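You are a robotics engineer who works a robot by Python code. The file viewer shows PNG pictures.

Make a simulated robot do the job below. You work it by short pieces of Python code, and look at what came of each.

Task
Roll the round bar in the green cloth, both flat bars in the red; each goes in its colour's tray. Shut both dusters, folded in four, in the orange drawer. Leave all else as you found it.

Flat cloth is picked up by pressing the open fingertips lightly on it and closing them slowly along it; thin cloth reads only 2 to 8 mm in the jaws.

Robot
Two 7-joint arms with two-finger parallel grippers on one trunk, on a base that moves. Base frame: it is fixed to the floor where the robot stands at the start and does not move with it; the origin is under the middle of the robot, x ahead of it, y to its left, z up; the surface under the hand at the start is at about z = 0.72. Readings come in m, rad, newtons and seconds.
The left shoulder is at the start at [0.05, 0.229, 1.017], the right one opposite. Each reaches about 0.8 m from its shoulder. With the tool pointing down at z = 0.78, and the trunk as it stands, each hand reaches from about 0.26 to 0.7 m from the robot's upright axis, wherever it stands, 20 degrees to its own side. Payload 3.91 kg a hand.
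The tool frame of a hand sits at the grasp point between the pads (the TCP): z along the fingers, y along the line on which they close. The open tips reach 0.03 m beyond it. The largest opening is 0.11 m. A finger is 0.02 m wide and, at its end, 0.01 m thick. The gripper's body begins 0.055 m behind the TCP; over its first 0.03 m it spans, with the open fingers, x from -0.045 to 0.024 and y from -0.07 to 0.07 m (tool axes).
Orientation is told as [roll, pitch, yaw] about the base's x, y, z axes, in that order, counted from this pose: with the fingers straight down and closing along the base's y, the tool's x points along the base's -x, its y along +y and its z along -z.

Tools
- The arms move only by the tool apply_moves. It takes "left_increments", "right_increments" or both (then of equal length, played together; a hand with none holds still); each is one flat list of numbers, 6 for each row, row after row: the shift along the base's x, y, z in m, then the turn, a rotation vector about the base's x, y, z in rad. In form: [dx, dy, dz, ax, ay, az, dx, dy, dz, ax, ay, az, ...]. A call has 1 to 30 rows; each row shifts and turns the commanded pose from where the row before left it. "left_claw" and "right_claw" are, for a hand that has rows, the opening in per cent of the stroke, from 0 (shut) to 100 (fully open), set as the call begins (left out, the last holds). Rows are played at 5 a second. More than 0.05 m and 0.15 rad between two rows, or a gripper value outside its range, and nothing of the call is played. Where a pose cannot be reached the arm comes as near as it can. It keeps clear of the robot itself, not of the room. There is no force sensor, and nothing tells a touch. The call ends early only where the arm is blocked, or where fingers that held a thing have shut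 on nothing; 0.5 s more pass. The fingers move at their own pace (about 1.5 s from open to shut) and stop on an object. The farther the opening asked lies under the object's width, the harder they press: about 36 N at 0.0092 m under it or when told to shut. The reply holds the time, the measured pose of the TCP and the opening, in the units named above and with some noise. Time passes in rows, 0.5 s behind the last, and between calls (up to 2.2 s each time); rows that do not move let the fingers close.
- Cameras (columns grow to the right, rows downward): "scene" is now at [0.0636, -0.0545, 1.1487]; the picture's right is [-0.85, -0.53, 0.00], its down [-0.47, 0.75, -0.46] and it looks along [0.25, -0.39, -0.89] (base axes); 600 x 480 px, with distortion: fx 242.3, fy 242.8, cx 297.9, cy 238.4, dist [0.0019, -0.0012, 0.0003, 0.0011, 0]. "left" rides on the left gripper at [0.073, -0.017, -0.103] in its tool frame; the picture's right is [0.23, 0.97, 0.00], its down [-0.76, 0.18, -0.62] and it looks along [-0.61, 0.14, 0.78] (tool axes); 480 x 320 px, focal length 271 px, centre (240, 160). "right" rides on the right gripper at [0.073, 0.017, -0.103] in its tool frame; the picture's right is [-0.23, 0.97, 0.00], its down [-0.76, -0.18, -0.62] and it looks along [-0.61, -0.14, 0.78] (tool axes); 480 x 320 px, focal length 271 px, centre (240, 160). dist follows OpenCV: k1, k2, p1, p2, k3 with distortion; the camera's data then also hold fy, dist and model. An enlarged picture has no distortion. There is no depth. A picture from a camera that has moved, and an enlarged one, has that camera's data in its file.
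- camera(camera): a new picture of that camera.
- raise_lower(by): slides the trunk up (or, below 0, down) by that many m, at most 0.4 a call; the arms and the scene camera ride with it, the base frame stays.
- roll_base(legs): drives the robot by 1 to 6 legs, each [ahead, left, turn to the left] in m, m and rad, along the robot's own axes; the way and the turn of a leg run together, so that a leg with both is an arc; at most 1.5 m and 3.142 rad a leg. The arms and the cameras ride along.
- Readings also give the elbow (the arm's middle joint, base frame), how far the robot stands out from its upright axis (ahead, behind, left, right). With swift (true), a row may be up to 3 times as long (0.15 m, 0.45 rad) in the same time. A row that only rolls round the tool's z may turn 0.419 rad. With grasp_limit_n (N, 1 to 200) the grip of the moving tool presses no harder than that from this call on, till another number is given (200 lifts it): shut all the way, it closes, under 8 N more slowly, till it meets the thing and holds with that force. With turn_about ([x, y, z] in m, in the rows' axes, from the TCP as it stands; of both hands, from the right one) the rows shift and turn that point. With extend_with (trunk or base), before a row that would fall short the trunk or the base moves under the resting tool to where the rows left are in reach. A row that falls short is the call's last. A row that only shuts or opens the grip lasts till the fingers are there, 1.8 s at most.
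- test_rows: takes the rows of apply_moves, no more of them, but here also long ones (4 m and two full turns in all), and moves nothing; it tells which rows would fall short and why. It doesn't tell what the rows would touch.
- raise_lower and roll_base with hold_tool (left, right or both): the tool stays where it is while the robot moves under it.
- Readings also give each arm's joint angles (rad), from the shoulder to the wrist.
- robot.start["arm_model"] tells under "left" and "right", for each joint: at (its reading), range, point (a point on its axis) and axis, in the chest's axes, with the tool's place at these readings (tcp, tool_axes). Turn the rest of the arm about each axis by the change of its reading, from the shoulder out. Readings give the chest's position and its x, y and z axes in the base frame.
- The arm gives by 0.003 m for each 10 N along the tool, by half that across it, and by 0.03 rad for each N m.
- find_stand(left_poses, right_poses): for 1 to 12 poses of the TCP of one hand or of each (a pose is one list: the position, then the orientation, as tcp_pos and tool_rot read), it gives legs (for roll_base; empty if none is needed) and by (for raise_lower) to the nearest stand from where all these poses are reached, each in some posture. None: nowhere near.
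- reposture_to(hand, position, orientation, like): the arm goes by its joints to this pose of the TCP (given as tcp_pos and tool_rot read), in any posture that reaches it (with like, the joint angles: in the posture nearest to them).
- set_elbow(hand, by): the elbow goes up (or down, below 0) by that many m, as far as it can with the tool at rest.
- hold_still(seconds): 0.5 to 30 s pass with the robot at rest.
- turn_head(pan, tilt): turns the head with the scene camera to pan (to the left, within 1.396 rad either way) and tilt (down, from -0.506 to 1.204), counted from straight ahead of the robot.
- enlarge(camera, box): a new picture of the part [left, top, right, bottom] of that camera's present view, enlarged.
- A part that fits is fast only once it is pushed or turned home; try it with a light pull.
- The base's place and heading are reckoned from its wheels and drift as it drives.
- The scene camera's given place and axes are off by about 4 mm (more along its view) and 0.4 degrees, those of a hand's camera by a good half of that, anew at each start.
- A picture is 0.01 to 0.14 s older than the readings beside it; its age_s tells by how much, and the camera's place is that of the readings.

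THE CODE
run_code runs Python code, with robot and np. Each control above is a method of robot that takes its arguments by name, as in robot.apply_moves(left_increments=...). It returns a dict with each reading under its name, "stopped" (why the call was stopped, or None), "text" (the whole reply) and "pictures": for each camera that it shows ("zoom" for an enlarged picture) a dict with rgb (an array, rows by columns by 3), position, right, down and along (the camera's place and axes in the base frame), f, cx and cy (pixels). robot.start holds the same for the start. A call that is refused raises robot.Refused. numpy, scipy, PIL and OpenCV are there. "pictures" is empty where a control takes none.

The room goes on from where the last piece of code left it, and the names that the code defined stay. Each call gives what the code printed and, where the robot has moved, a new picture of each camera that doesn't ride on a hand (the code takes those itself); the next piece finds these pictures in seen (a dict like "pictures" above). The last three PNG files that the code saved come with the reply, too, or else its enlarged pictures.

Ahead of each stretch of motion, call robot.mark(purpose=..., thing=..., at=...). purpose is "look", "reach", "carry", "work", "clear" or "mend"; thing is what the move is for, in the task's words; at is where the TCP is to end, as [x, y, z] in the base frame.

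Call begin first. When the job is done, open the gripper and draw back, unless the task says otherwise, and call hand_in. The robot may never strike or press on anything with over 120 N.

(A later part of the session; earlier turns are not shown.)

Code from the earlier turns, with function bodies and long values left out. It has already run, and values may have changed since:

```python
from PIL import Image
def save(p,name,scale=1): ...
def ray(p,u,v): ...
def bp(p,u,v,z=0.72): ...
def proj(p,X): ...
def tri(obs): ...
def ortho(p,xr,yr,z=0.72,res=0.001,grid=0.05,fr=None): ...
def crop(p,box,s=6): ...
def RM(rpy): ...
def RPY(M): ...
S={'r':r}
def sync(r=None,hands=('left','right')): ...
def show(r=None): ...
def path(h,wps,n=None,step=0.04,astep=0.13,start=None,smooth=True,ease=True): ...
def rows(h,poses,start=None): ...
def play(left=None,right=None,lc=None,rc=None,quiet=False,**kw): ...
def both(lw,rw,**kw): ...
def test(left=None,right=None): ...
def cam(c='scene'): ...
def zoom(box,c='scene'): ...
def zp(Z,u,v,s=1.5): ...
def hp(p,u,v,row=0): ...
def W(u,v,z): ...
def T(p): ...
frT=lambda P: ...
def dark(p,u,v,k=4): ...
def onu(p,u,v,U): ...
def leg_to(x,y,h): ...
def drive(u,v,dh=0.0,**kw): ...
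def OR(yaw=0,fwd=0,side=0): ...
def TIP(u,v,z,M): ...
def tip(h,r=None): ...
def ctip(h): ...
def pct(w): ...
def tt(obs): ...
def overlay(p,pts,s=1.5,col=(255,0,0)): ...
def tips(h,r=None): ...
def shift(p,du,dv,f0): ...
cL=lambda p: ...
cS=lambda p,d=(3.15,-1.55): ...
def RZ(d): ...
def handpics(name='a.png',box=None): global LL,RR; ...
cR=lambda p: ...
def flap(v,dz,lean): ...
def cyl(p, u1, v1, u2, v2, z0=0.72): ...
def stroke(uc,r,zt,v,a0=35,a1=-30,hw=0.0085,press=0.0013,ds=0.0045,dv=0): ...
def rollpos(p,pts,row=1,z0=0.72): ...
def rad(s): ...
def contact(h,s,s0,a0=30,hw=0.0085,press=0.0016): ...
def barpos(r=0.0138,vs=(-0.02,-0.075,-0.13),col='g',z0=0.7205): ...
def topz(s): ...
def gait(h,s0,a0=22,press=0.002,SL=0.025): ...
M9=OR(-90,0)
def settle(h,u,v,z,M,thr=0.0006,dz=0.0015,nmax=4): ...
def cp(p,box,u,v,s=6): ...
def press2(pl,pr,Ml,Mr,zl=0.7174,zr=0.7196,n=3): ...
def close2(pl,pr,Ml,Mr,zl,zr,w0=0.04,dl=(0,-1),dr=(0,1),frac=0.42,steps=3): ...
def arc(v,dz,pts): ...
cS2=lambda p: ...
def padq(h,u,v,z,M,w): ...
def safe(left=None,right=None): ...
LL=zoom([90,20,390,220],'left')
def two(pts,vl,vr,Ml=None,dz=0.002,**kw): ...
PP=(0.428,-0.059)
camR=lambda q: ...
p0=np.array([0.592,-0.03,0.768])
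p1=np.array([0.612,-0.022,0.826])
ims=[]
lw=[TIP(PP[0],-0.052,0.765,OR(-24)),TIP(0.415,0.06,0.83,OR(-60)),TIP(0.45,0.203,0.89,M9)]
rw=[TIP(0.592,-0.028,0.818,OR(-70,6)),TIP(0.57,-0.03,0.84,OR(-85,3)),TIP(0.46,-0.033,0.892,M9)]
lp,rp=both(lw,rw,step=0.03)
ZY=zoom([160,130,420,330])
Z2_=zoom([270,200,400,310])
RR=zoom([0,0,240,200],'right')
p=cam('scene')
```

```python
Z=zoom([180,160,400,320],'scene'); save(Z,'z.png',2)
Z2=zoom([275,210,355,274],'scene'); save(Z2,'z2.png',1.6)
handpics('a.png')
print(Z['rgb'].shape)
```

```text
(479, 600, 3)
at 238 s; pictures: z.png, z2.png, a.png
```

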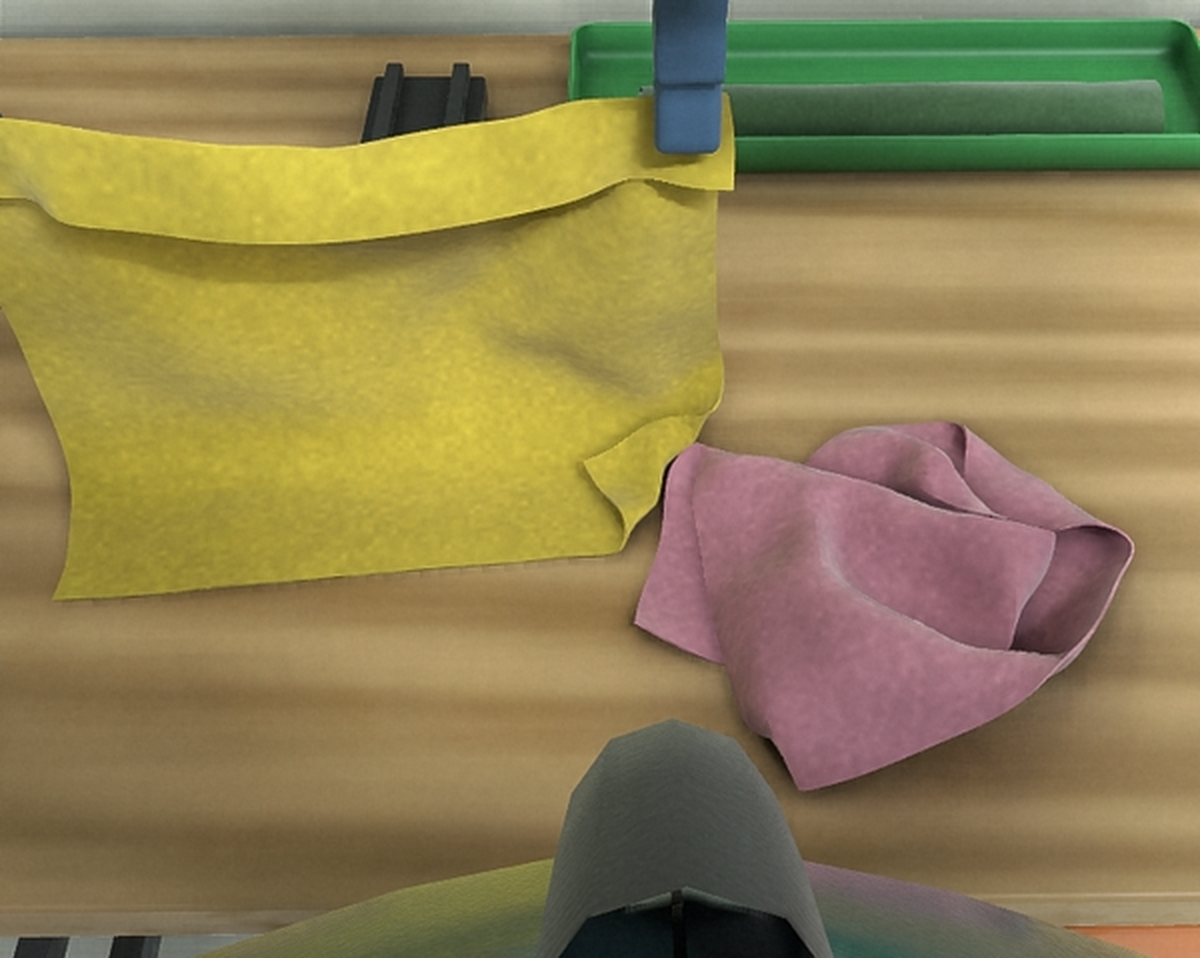

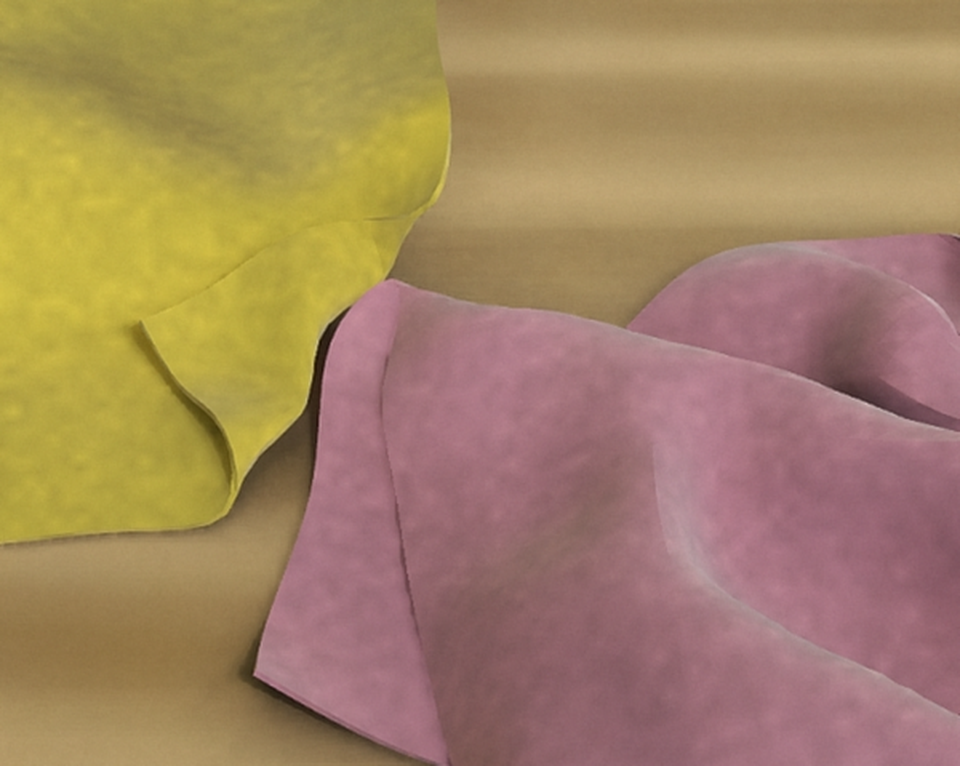

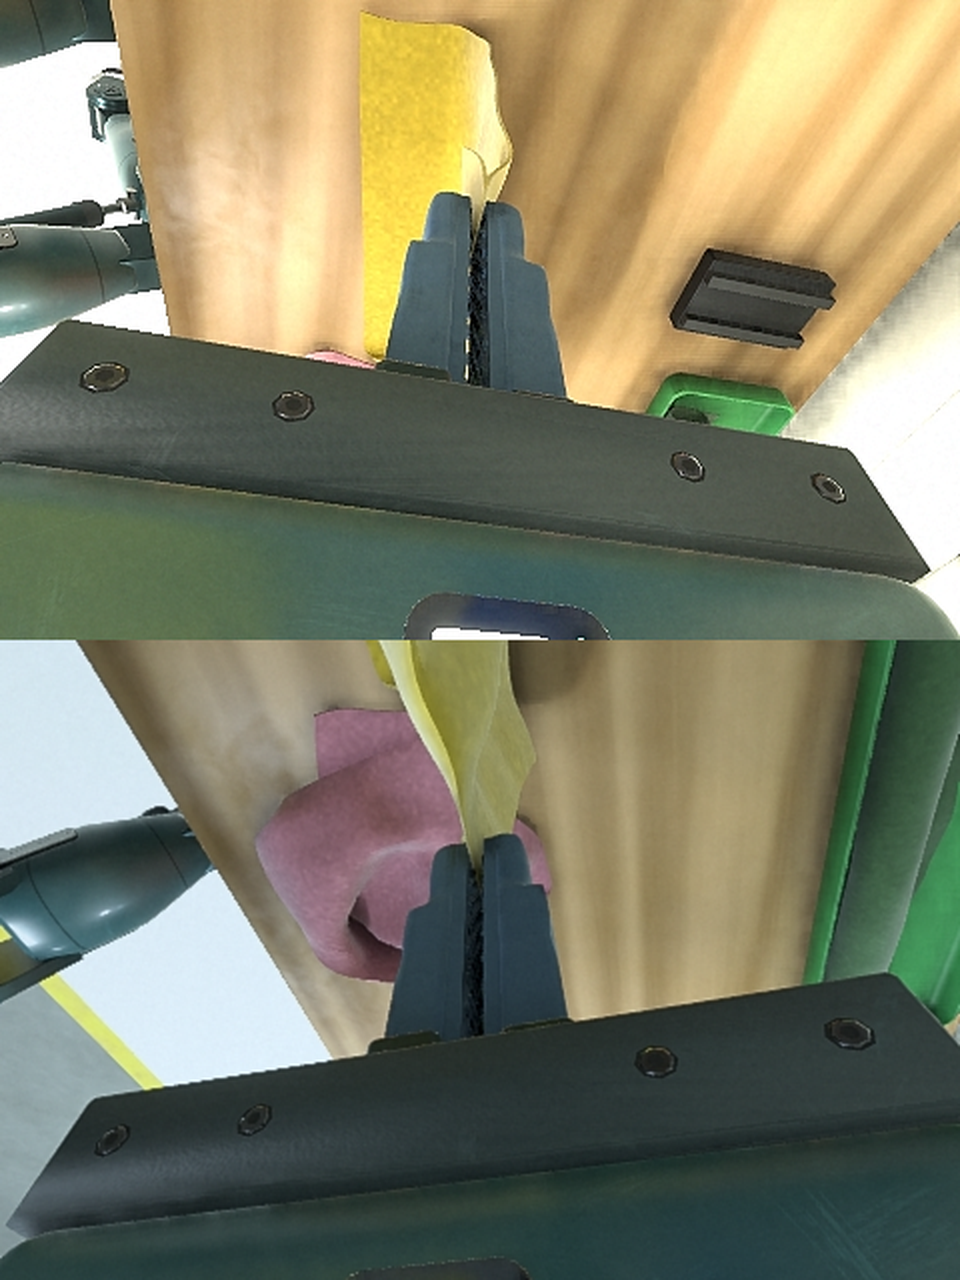

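```python
robot.mark(purpose='mend',thing='yellow duster',at=list(W(0.44,-0.033,0.97)))
lp,rp=two([(0.435,0.94)],0.203,-0.033,step=0.02)
safe(lp,rp); play(lp,rp)
Z=zoom([180,160,400,320],'scene'); save(Z,'z.png',1.6)
handpics('a.png')
```

```text
t 238.9 stopped None
left [0.4633 0.1203 0.97  ] [ 0.002  0.    -1.756] w 0.0026 elb [0.326 0.379 1.094] err [-1.3 -0.3  0. ] q [ 1.93  0.87 -1.58  1.81  1.86 -1.77 -0.61]
right [ 0.4226 -0.112   0.972 ] [-0.002  0.    -1.754] w 0.0026 elb [ 0.256 -0.362  1.162] err [ 0.8 -0.5  0. ] q [ 2.08  0.26 -1.76  1.54 -1.08  1.54 -0.35]
base [-0.0011, -0.0204, -0.183] chest [-0.0039, -0.02, 1.0177]
at 239 s; pictures: scene, z.png, a.png
```

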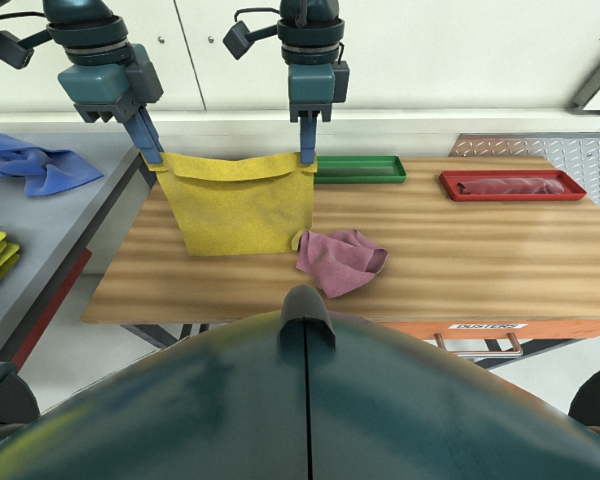

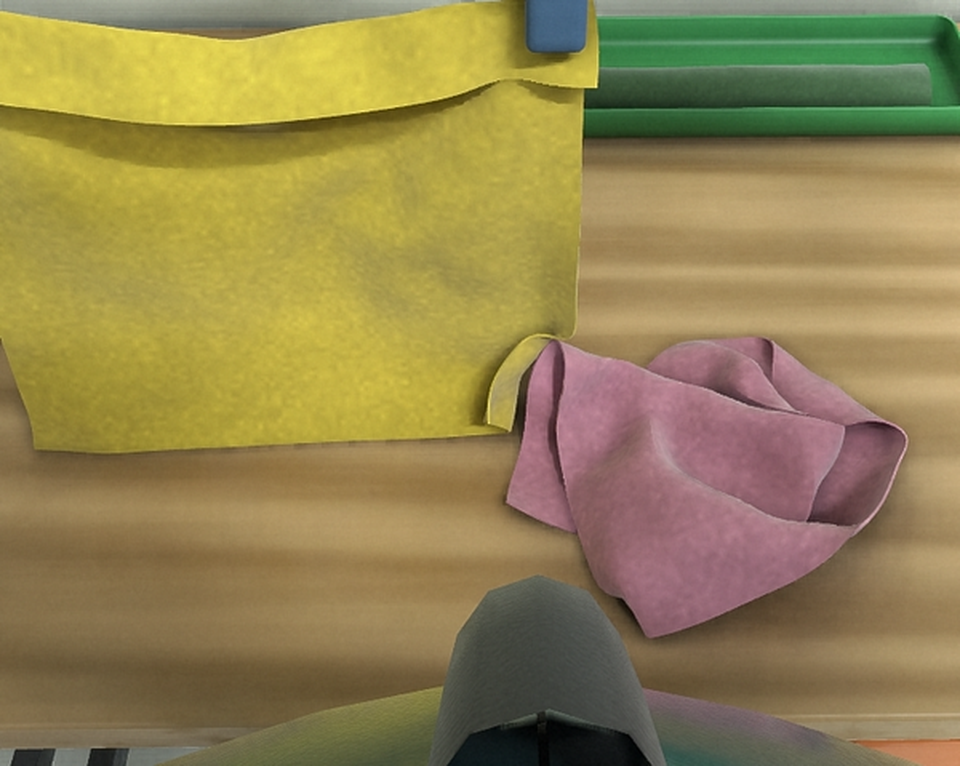

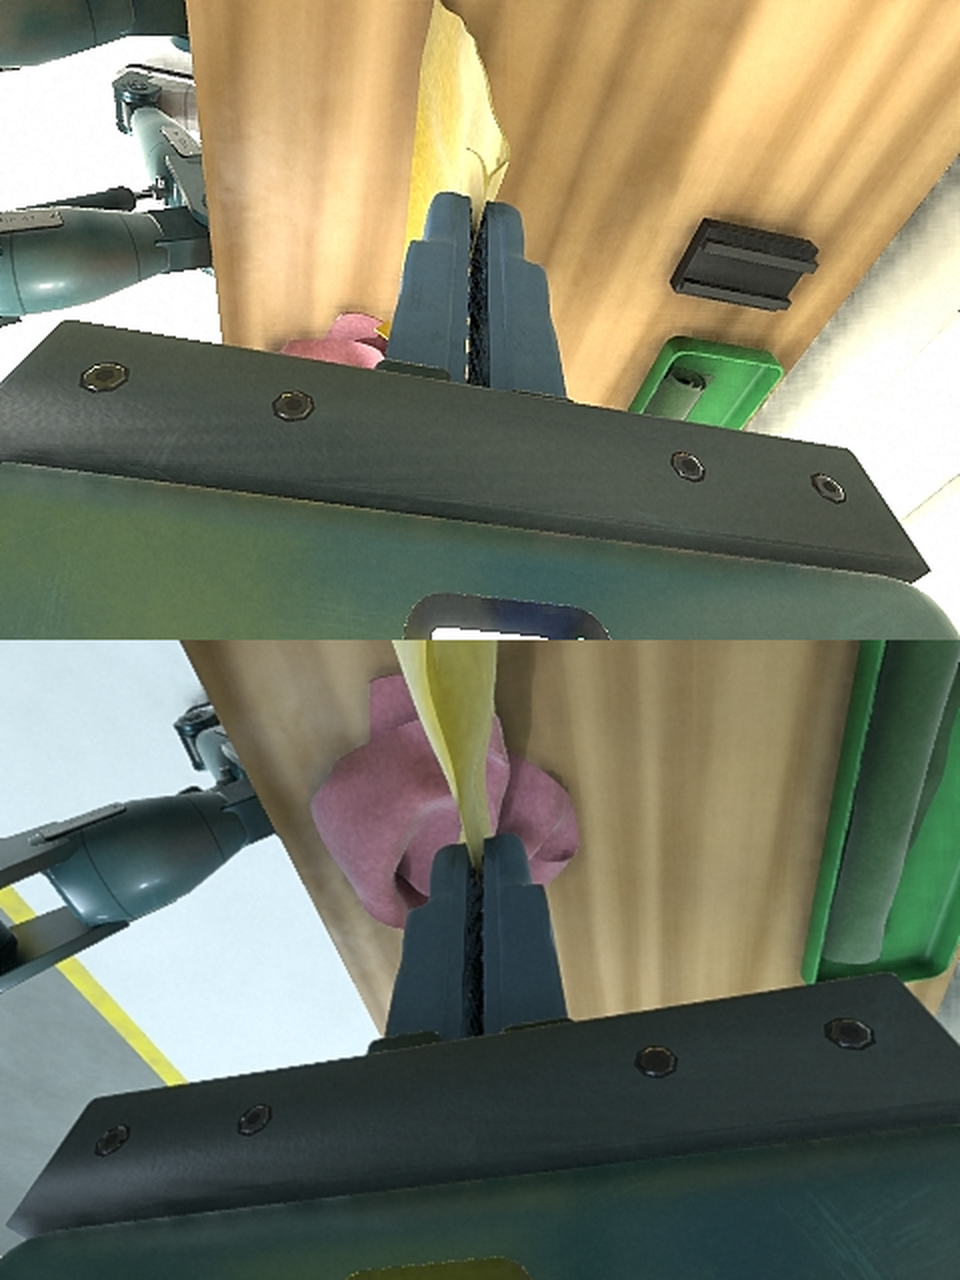

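```python
Z2=zoom([282,218,332,258],'scene'); save(Z2,'z2.png',1.6)
ZL=zoom([150,130,230,190],'left'); save(ZL,'zl.png',1.8)
ZR=zoom([170,0,290,80],'right'); save(ZR,'zr.png',1.8)
```

```text
at 239 s; pictures: z2.png, zl.png, zr.png
```

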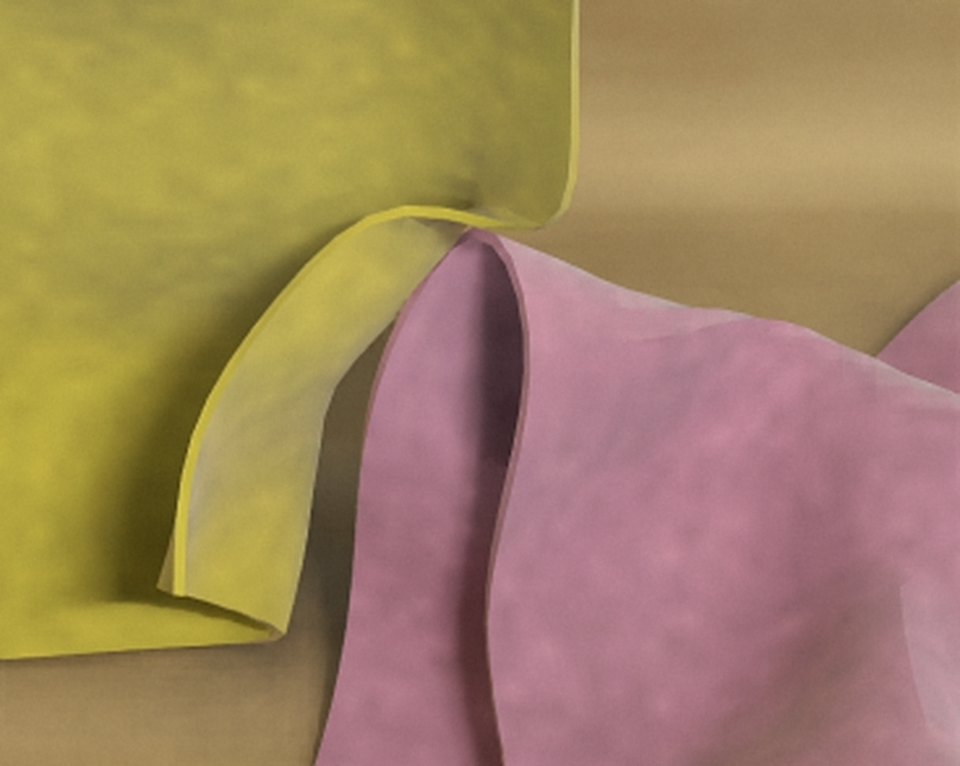

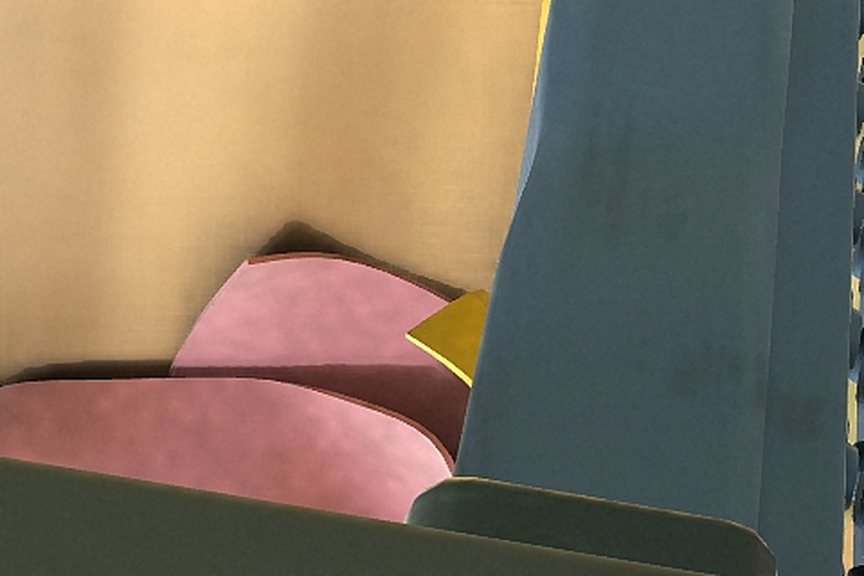

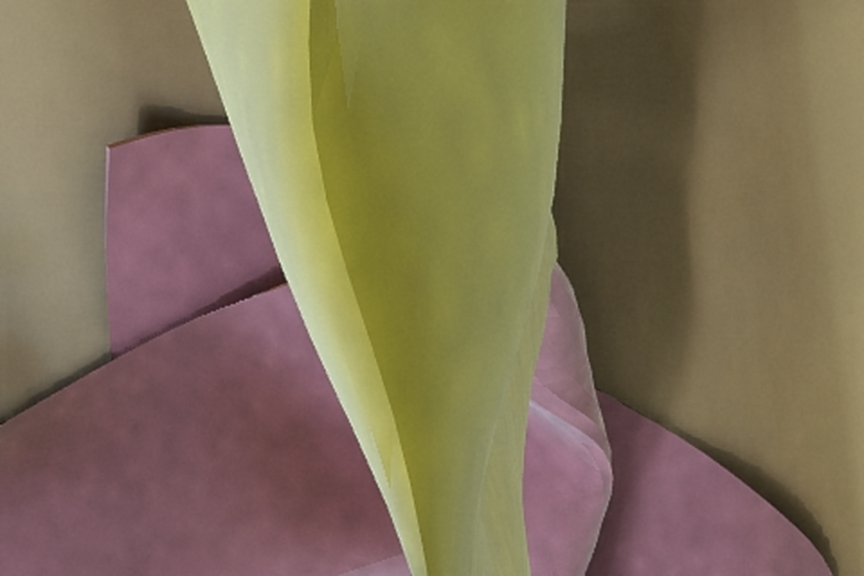

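```python
s2=cS2(Z2); l2=cL(ZL); r2=cR(ZR)
print('D',tt([zp(s2,165,590,1.6),zp(l2,408,337,1.8)]))
Zc=cS2(Z)
print('P1',tt([zp(Zc,507,501,1.6),zp(l2,248,262,1.8),zp(r2,107,147,1.8)]))
print('E',[onu(*zp(s2,282,636,1.6),U).round(3) for U in (0.42,0.435,0.45)])
print('S',[onu(*zp(s2,478,230,1.6),U).round(3) for U in (0.42,0.435,0.45)])
print('C',[onu(*zp(Zc,35,450,1.6),U).round(3) for U in (0.42,0.435,0.45)])
print('P2',[T(bp(*zp(Zc,650,637,1.6),z)).round(3) for z in (0.722,0.74)])
print(robot.start['text'][:3000])
```

```text
D (array([ 0.4038, -0.0015,  0.7491]), array([1., 1.]))
P1 (array([ 0.3723, -0.0122,  0.7267]), array([0.2, 3.1, 3. ]))
E [array([ 0.42 , -0.013,  0.716]), array([ 0.435, -0.013,  0.695]), array([ 0.45 , -0.013,  0.673])]
S [array([ 0.42 , -0.035,  0.79 ]), array([ 0.435, -0.035,  0.772]), array([ 0.45 , -0.036,  0.754])]
C [array([0.42 , 0.238, 0.7  ]), array([0.435, 0.25 , 0.678]), array([0.45 , 0.262, 0.656])]
P2 [array([ 0.305, -0.076,  0.722]), array([ 0.296, -0.074,  0.74 ])]
t: 0.0
left_tcp_pos: [0.4174, -0.009, 0.8103]
left_tool_rot: [0.002, 0.007, 0.004]
left_gripper_width: 0.1099
left_joint angles: [1.384, 0.232, -1.408, 1.669, 1.407, -1.709, 1.414]
left_elbow: [0.3511, 0.2809, 0.9629]
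right_tcp_pos: [0.3201, -0.3607, 0.8237]
right_tool_rot: [-0.005, -0.002, -0.003]
right_gripper_width: 0.1099
right_joint angles: [0.407, 1.503, -0.386, 2.248, -1.611, 1.628, -2.436]
right_elbow: [0.078, -0.5381, 0.9979]
trunk travel left (down, up): [-0.237, 0.266]
robot x, y, heading: [-0.0029, -0.002, 0.003]
stands out: [0.46, 0.3, 0.34, 0.6]
chest position: [-0.0001, 0.0001, 1.0166]
chest axes: [[1.0, 0.0, 0.0], [0.0, 1.0, 0.0], [0.0, 0.0, 1.0]]
head pan, tilt: [-1.009, 1.091]
at 239 s; pictures: none, as the robot has not moved
```

```python
ZL2=zoom([170,0,290,80],'left'); save(ZL2,'zl.png',1.8)
Z3=zoom([170,200,330,290],'scene'); save(Z3,'z.png',1.8)
im=overlay(cL(LL),[W(u,0.225,z) for u in (0.39,0.40,0.41,0.42,0.43) for z in (0.72,0.74)],2); im.save('o.png')
print([proj(cL(LL),W(u,0.225,z)).round(0) for u in (0.39,0.40,0.41,0.42,0.43) for z in (0.72,0.74)])
```

```text
[array([202.,  -6.]), array([200.,  -3.]), array([210.,  -4.]), array([209.,  -1.]), array([219.,  -2.]), array([218.,   1.]), array([228.,   1.]), array([227.,   4.]), array([236.,   3.]), array([236.,   6.])]
at 239 s; pictures: zl.png, z.png, o.png
```

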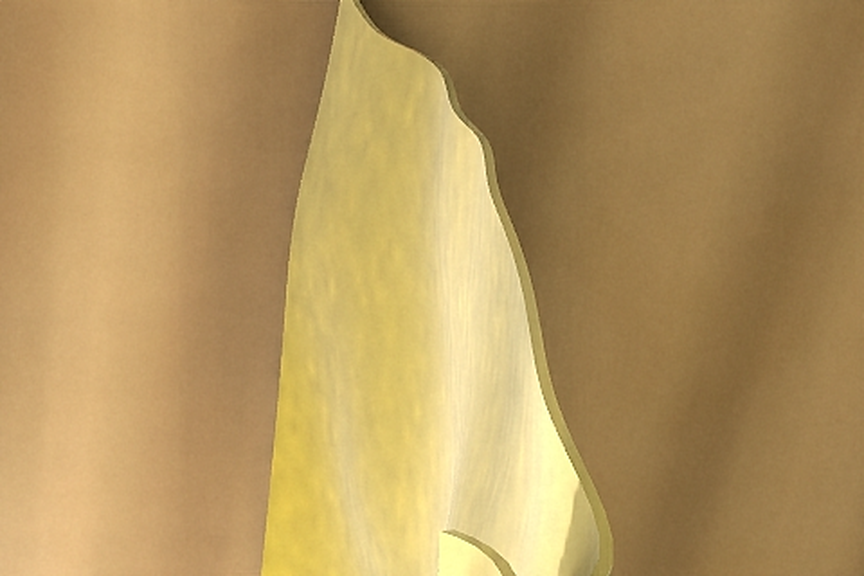

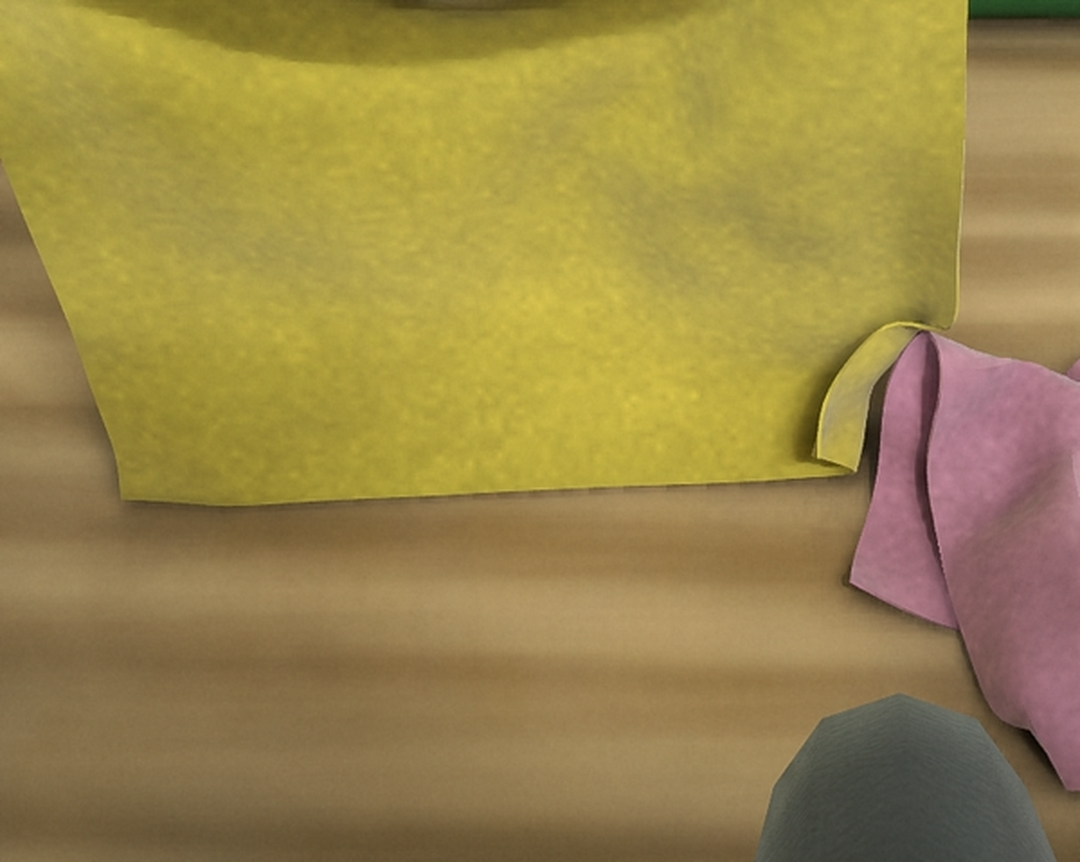

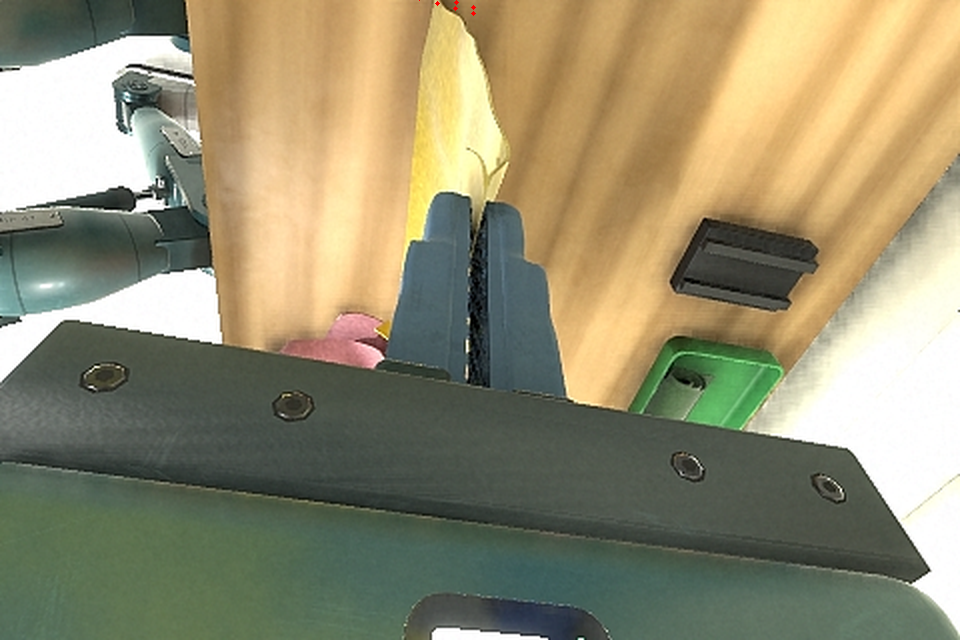

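```python
robot.mark(purpose='mend',thing='yellow duster',at=list(W(0.40,0.037,0.99)))
lp,rp=both([TIP(0.42,0.233,0.958,M9),TIP(0.395,0.273,0.96,M9)],[TIP(0.42,-0.003,0.96,M9),TIP(0.395,0.037,0.962,M9)],step=0.025)
safe(lp,rp); play(lp,rp)
Z=zoom([140,160,380,330],'scene'); save(Z,'z.png',1.8)
handpics('a.png')
```

```text
t 240.5 stopped None
left [0.4372 0.1965 0.9898] [ 0.002 -0.004 -1.756] w 0.0026 elb [0.278 0.433 1.08 ] err [-0.8 -0.2 -0.2] q [ 1.97  1.1  -1.52  1.91  1.89 -1.88 -0.71]
right [ 0.3953 -0.036   0.9917] [-0.002  0.    -1.754] w 0.0026 elb [ 0.265 -0.307  1.177] err [ 0.2 -0.6 -0.3] q [ 2.12  0.08 -1.7   1.48 -1.02  1.55 -0.21]
base [-0.0011, -0.0204, -0.183] chest [-0.0039, -0.02, 1.0177]
at 241 s; pictures: scene, z.png, a.png
```

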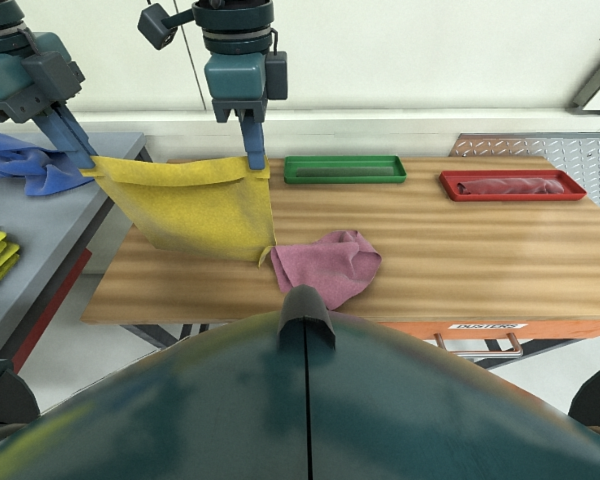

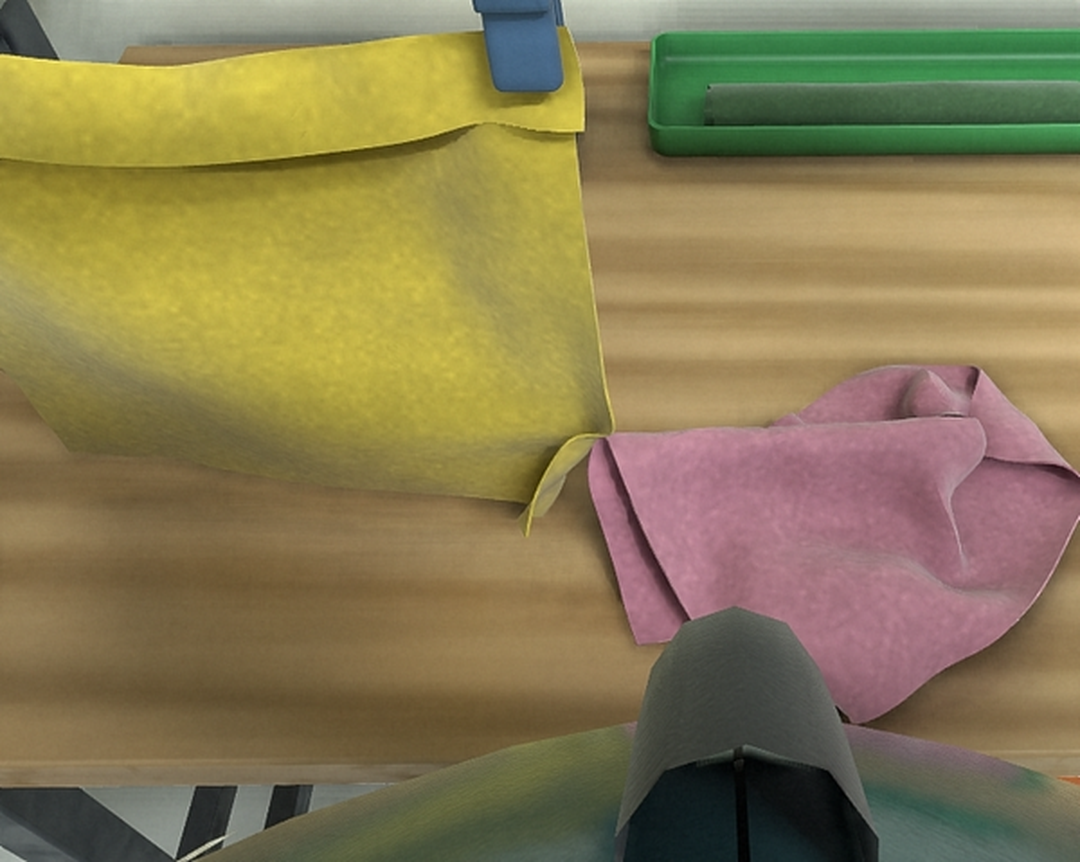

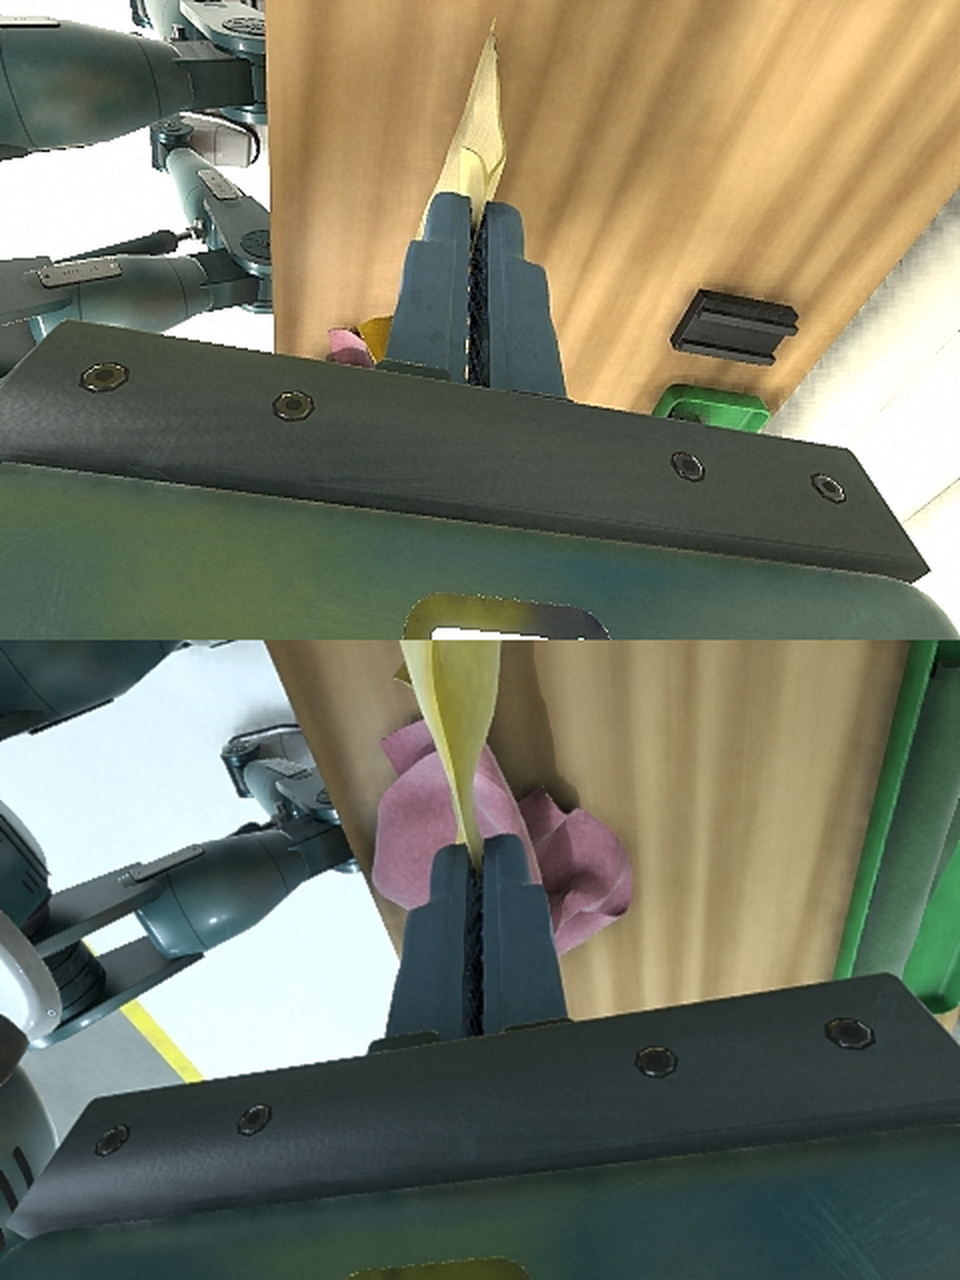

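```python
robot.mark(purpose='work',thing='yellow duster',at=list(W(0.41,0.075,0.965)))
lp,rp=both([TIP(0.398,0.28,0.942,M9),TIP(0.412,0.31,0.934,M9)],[TIP(0.398,0.044,0.941,M9),TIP(0.412,0.074,0.931,M9)],step=0.015)
safe(lp,rp); play(lp,rp)
Z=zoom([120,160,380,330],'scene'); save(Z,'z.png',1.8)
Z2=zoom([230,220,300,280],'scene'); save(Z2,'z2.png',1.5)
handpics('a.png')
```

```text
t 243.0 stopped None
left [0.4608 0.2296 0.9641] [ 0.002 -0.004 -1.756] w 0.0026 elb [0.267 0.444 1.068] err [-0.7 -0.4  0.1] q [ 1.94  1.16 -1.58  1.85  1.81 -1.84 -0.85]
right [ 0.4189 -0.0025  0.9613] [-0.002 -0.002 -1.752] w 0.0026 elb [ 0.279 -0.268  1.16 ] err [ 0.3 -0.4  0.3] q [ 2.06 -0.05 -1.74  1.33 -1.04  1.51 -0.24]
base [-0.0011, -0.0204, -0.183] chest [-0.004, -0.0204, 1.0173]
at 244 s; pictures: scene, z.png, z2.png, a.png
```

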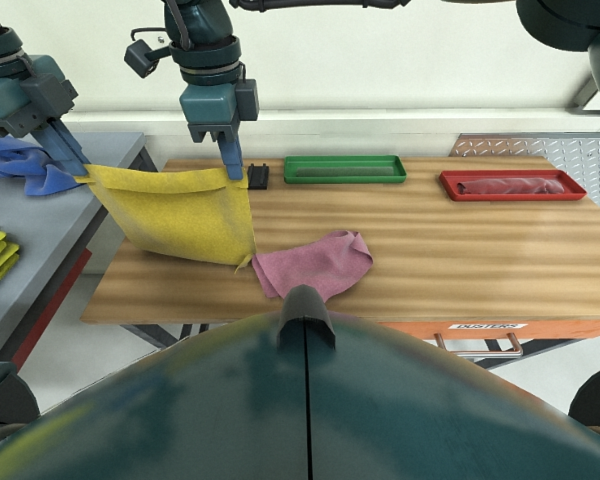

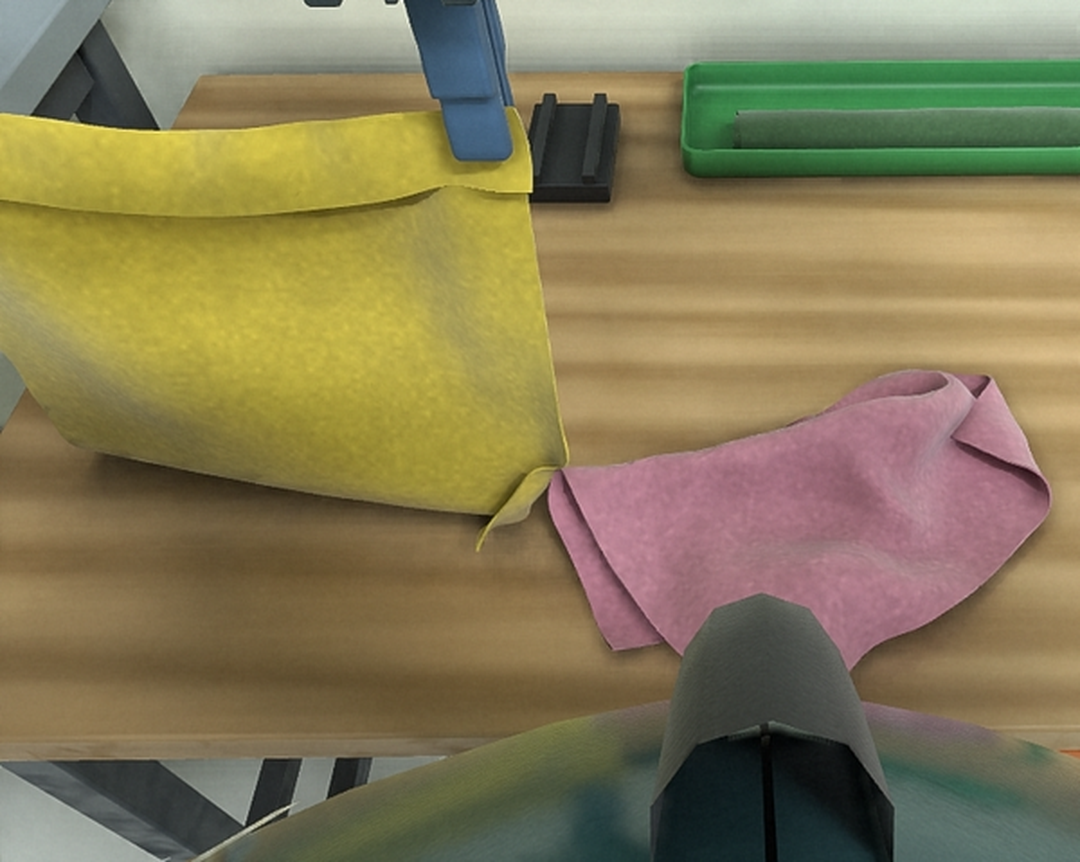

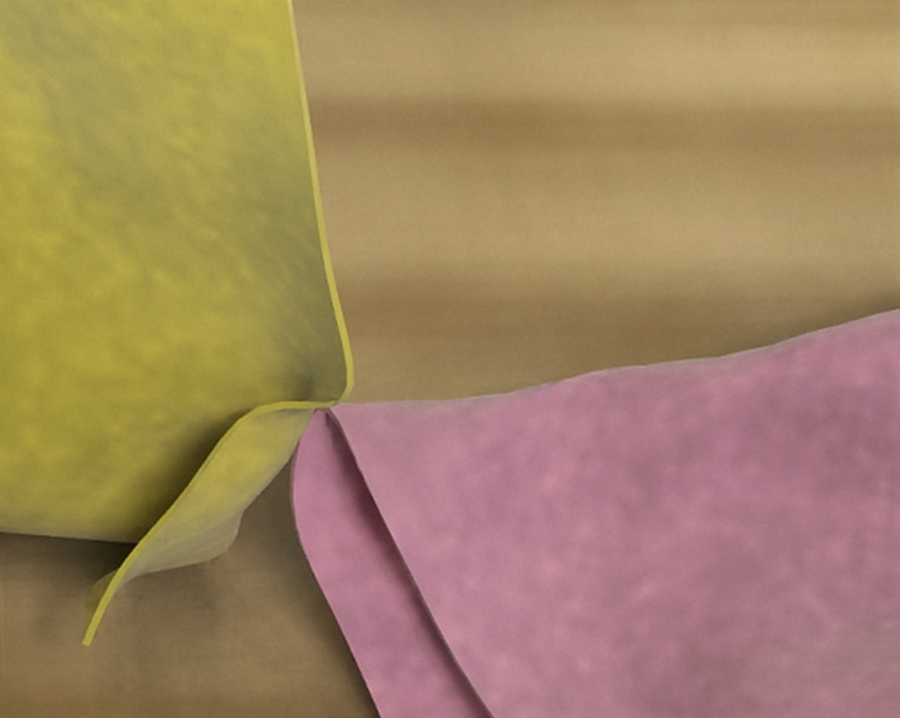

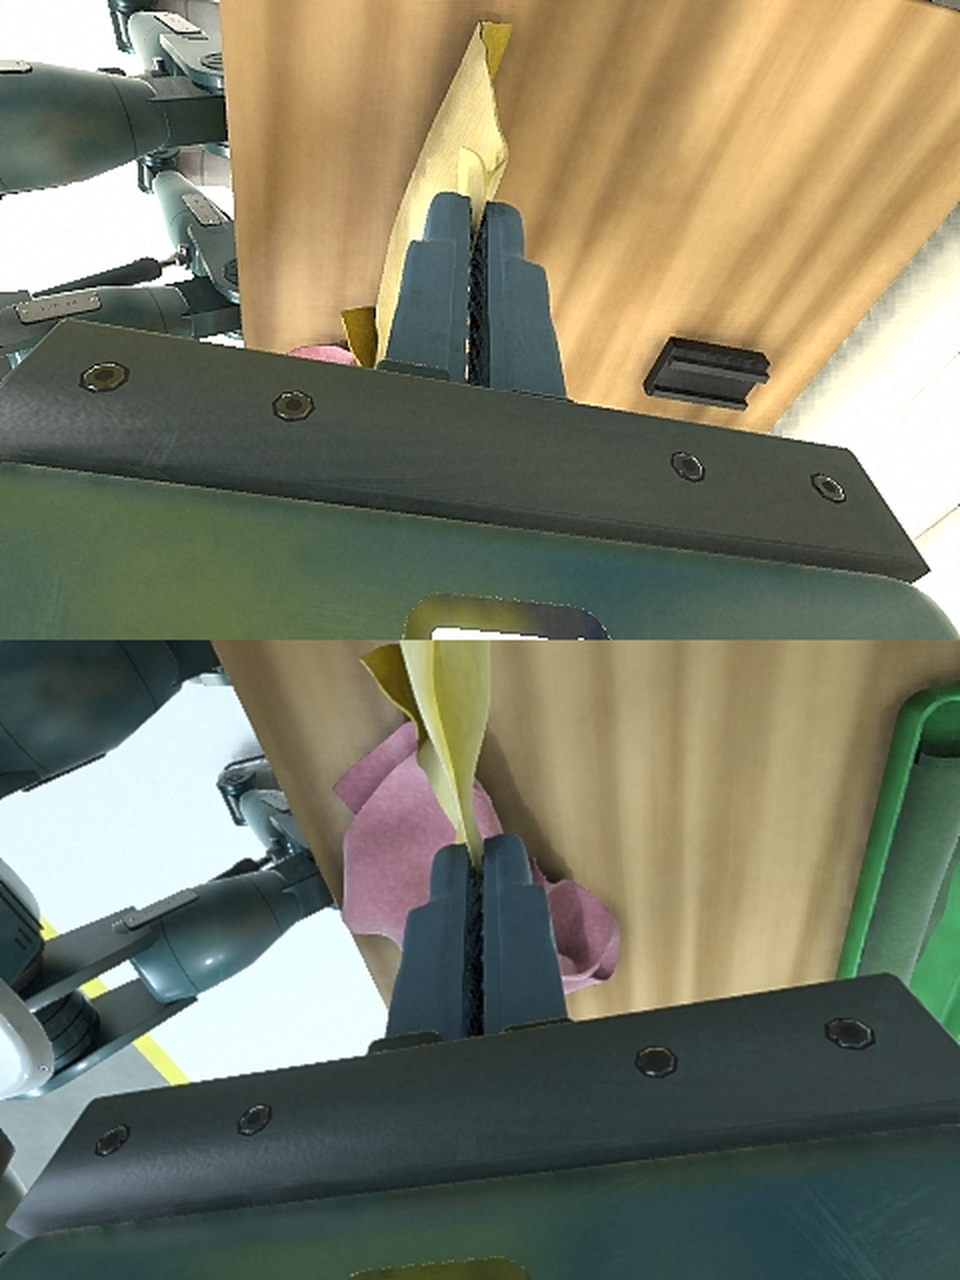

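```python
robot.mark(purpose='work',thing='yellow duster',at=list(W(0.52,0.074,0.92)))
lp,rp=both([TIP(0.45,0.308,0.938,M9),TIP(0.49,0.305,0.928,M9),TIP(0.52,0.302,0.89,M9)],[TIP(0.45,0.072,0.938,M9),TIP(0.49,0.069,0.925,M9),TIP(0.52,0.066,0.888,M9)],step=0.025)
safe(lp,rp); play(lp,rp)
Z=zoom([120,160,380,330],'scene'); save(Z,'z.png',1.8)
Z2=zoom([225,210,295,270],'scene'); save(Z2,'z2.png',1.5)
handpics('a.png')
```

```text
t 245.2 stopped None
left [0.5662 0.2018 0.9198] [ 0.     0.    -1.754] w 0.0026 elb [0.331 0.383 1.065] err [-0.  -0.7 -0.2] q [ 1.8   0.89 -1.63  1.42  1.7  -1.71 -1.03]
right [ 0.5237 -0.0296  0.9172] [-0.002 -0.003 -1.752] w 0.0026 elb [ 0.301 -0.231  1.104] err [ 0.4 -0.  -0.8] q [ 1.88 -0.19 -1.82  0.83 -1.14  1.56 -0.59]
base [-0.0011, -0.0204, -0.183] chest [-0.0039, -0.0202, 1.0178]
at 246 s; pictures: scene, z.png, z2.png, a.png
```

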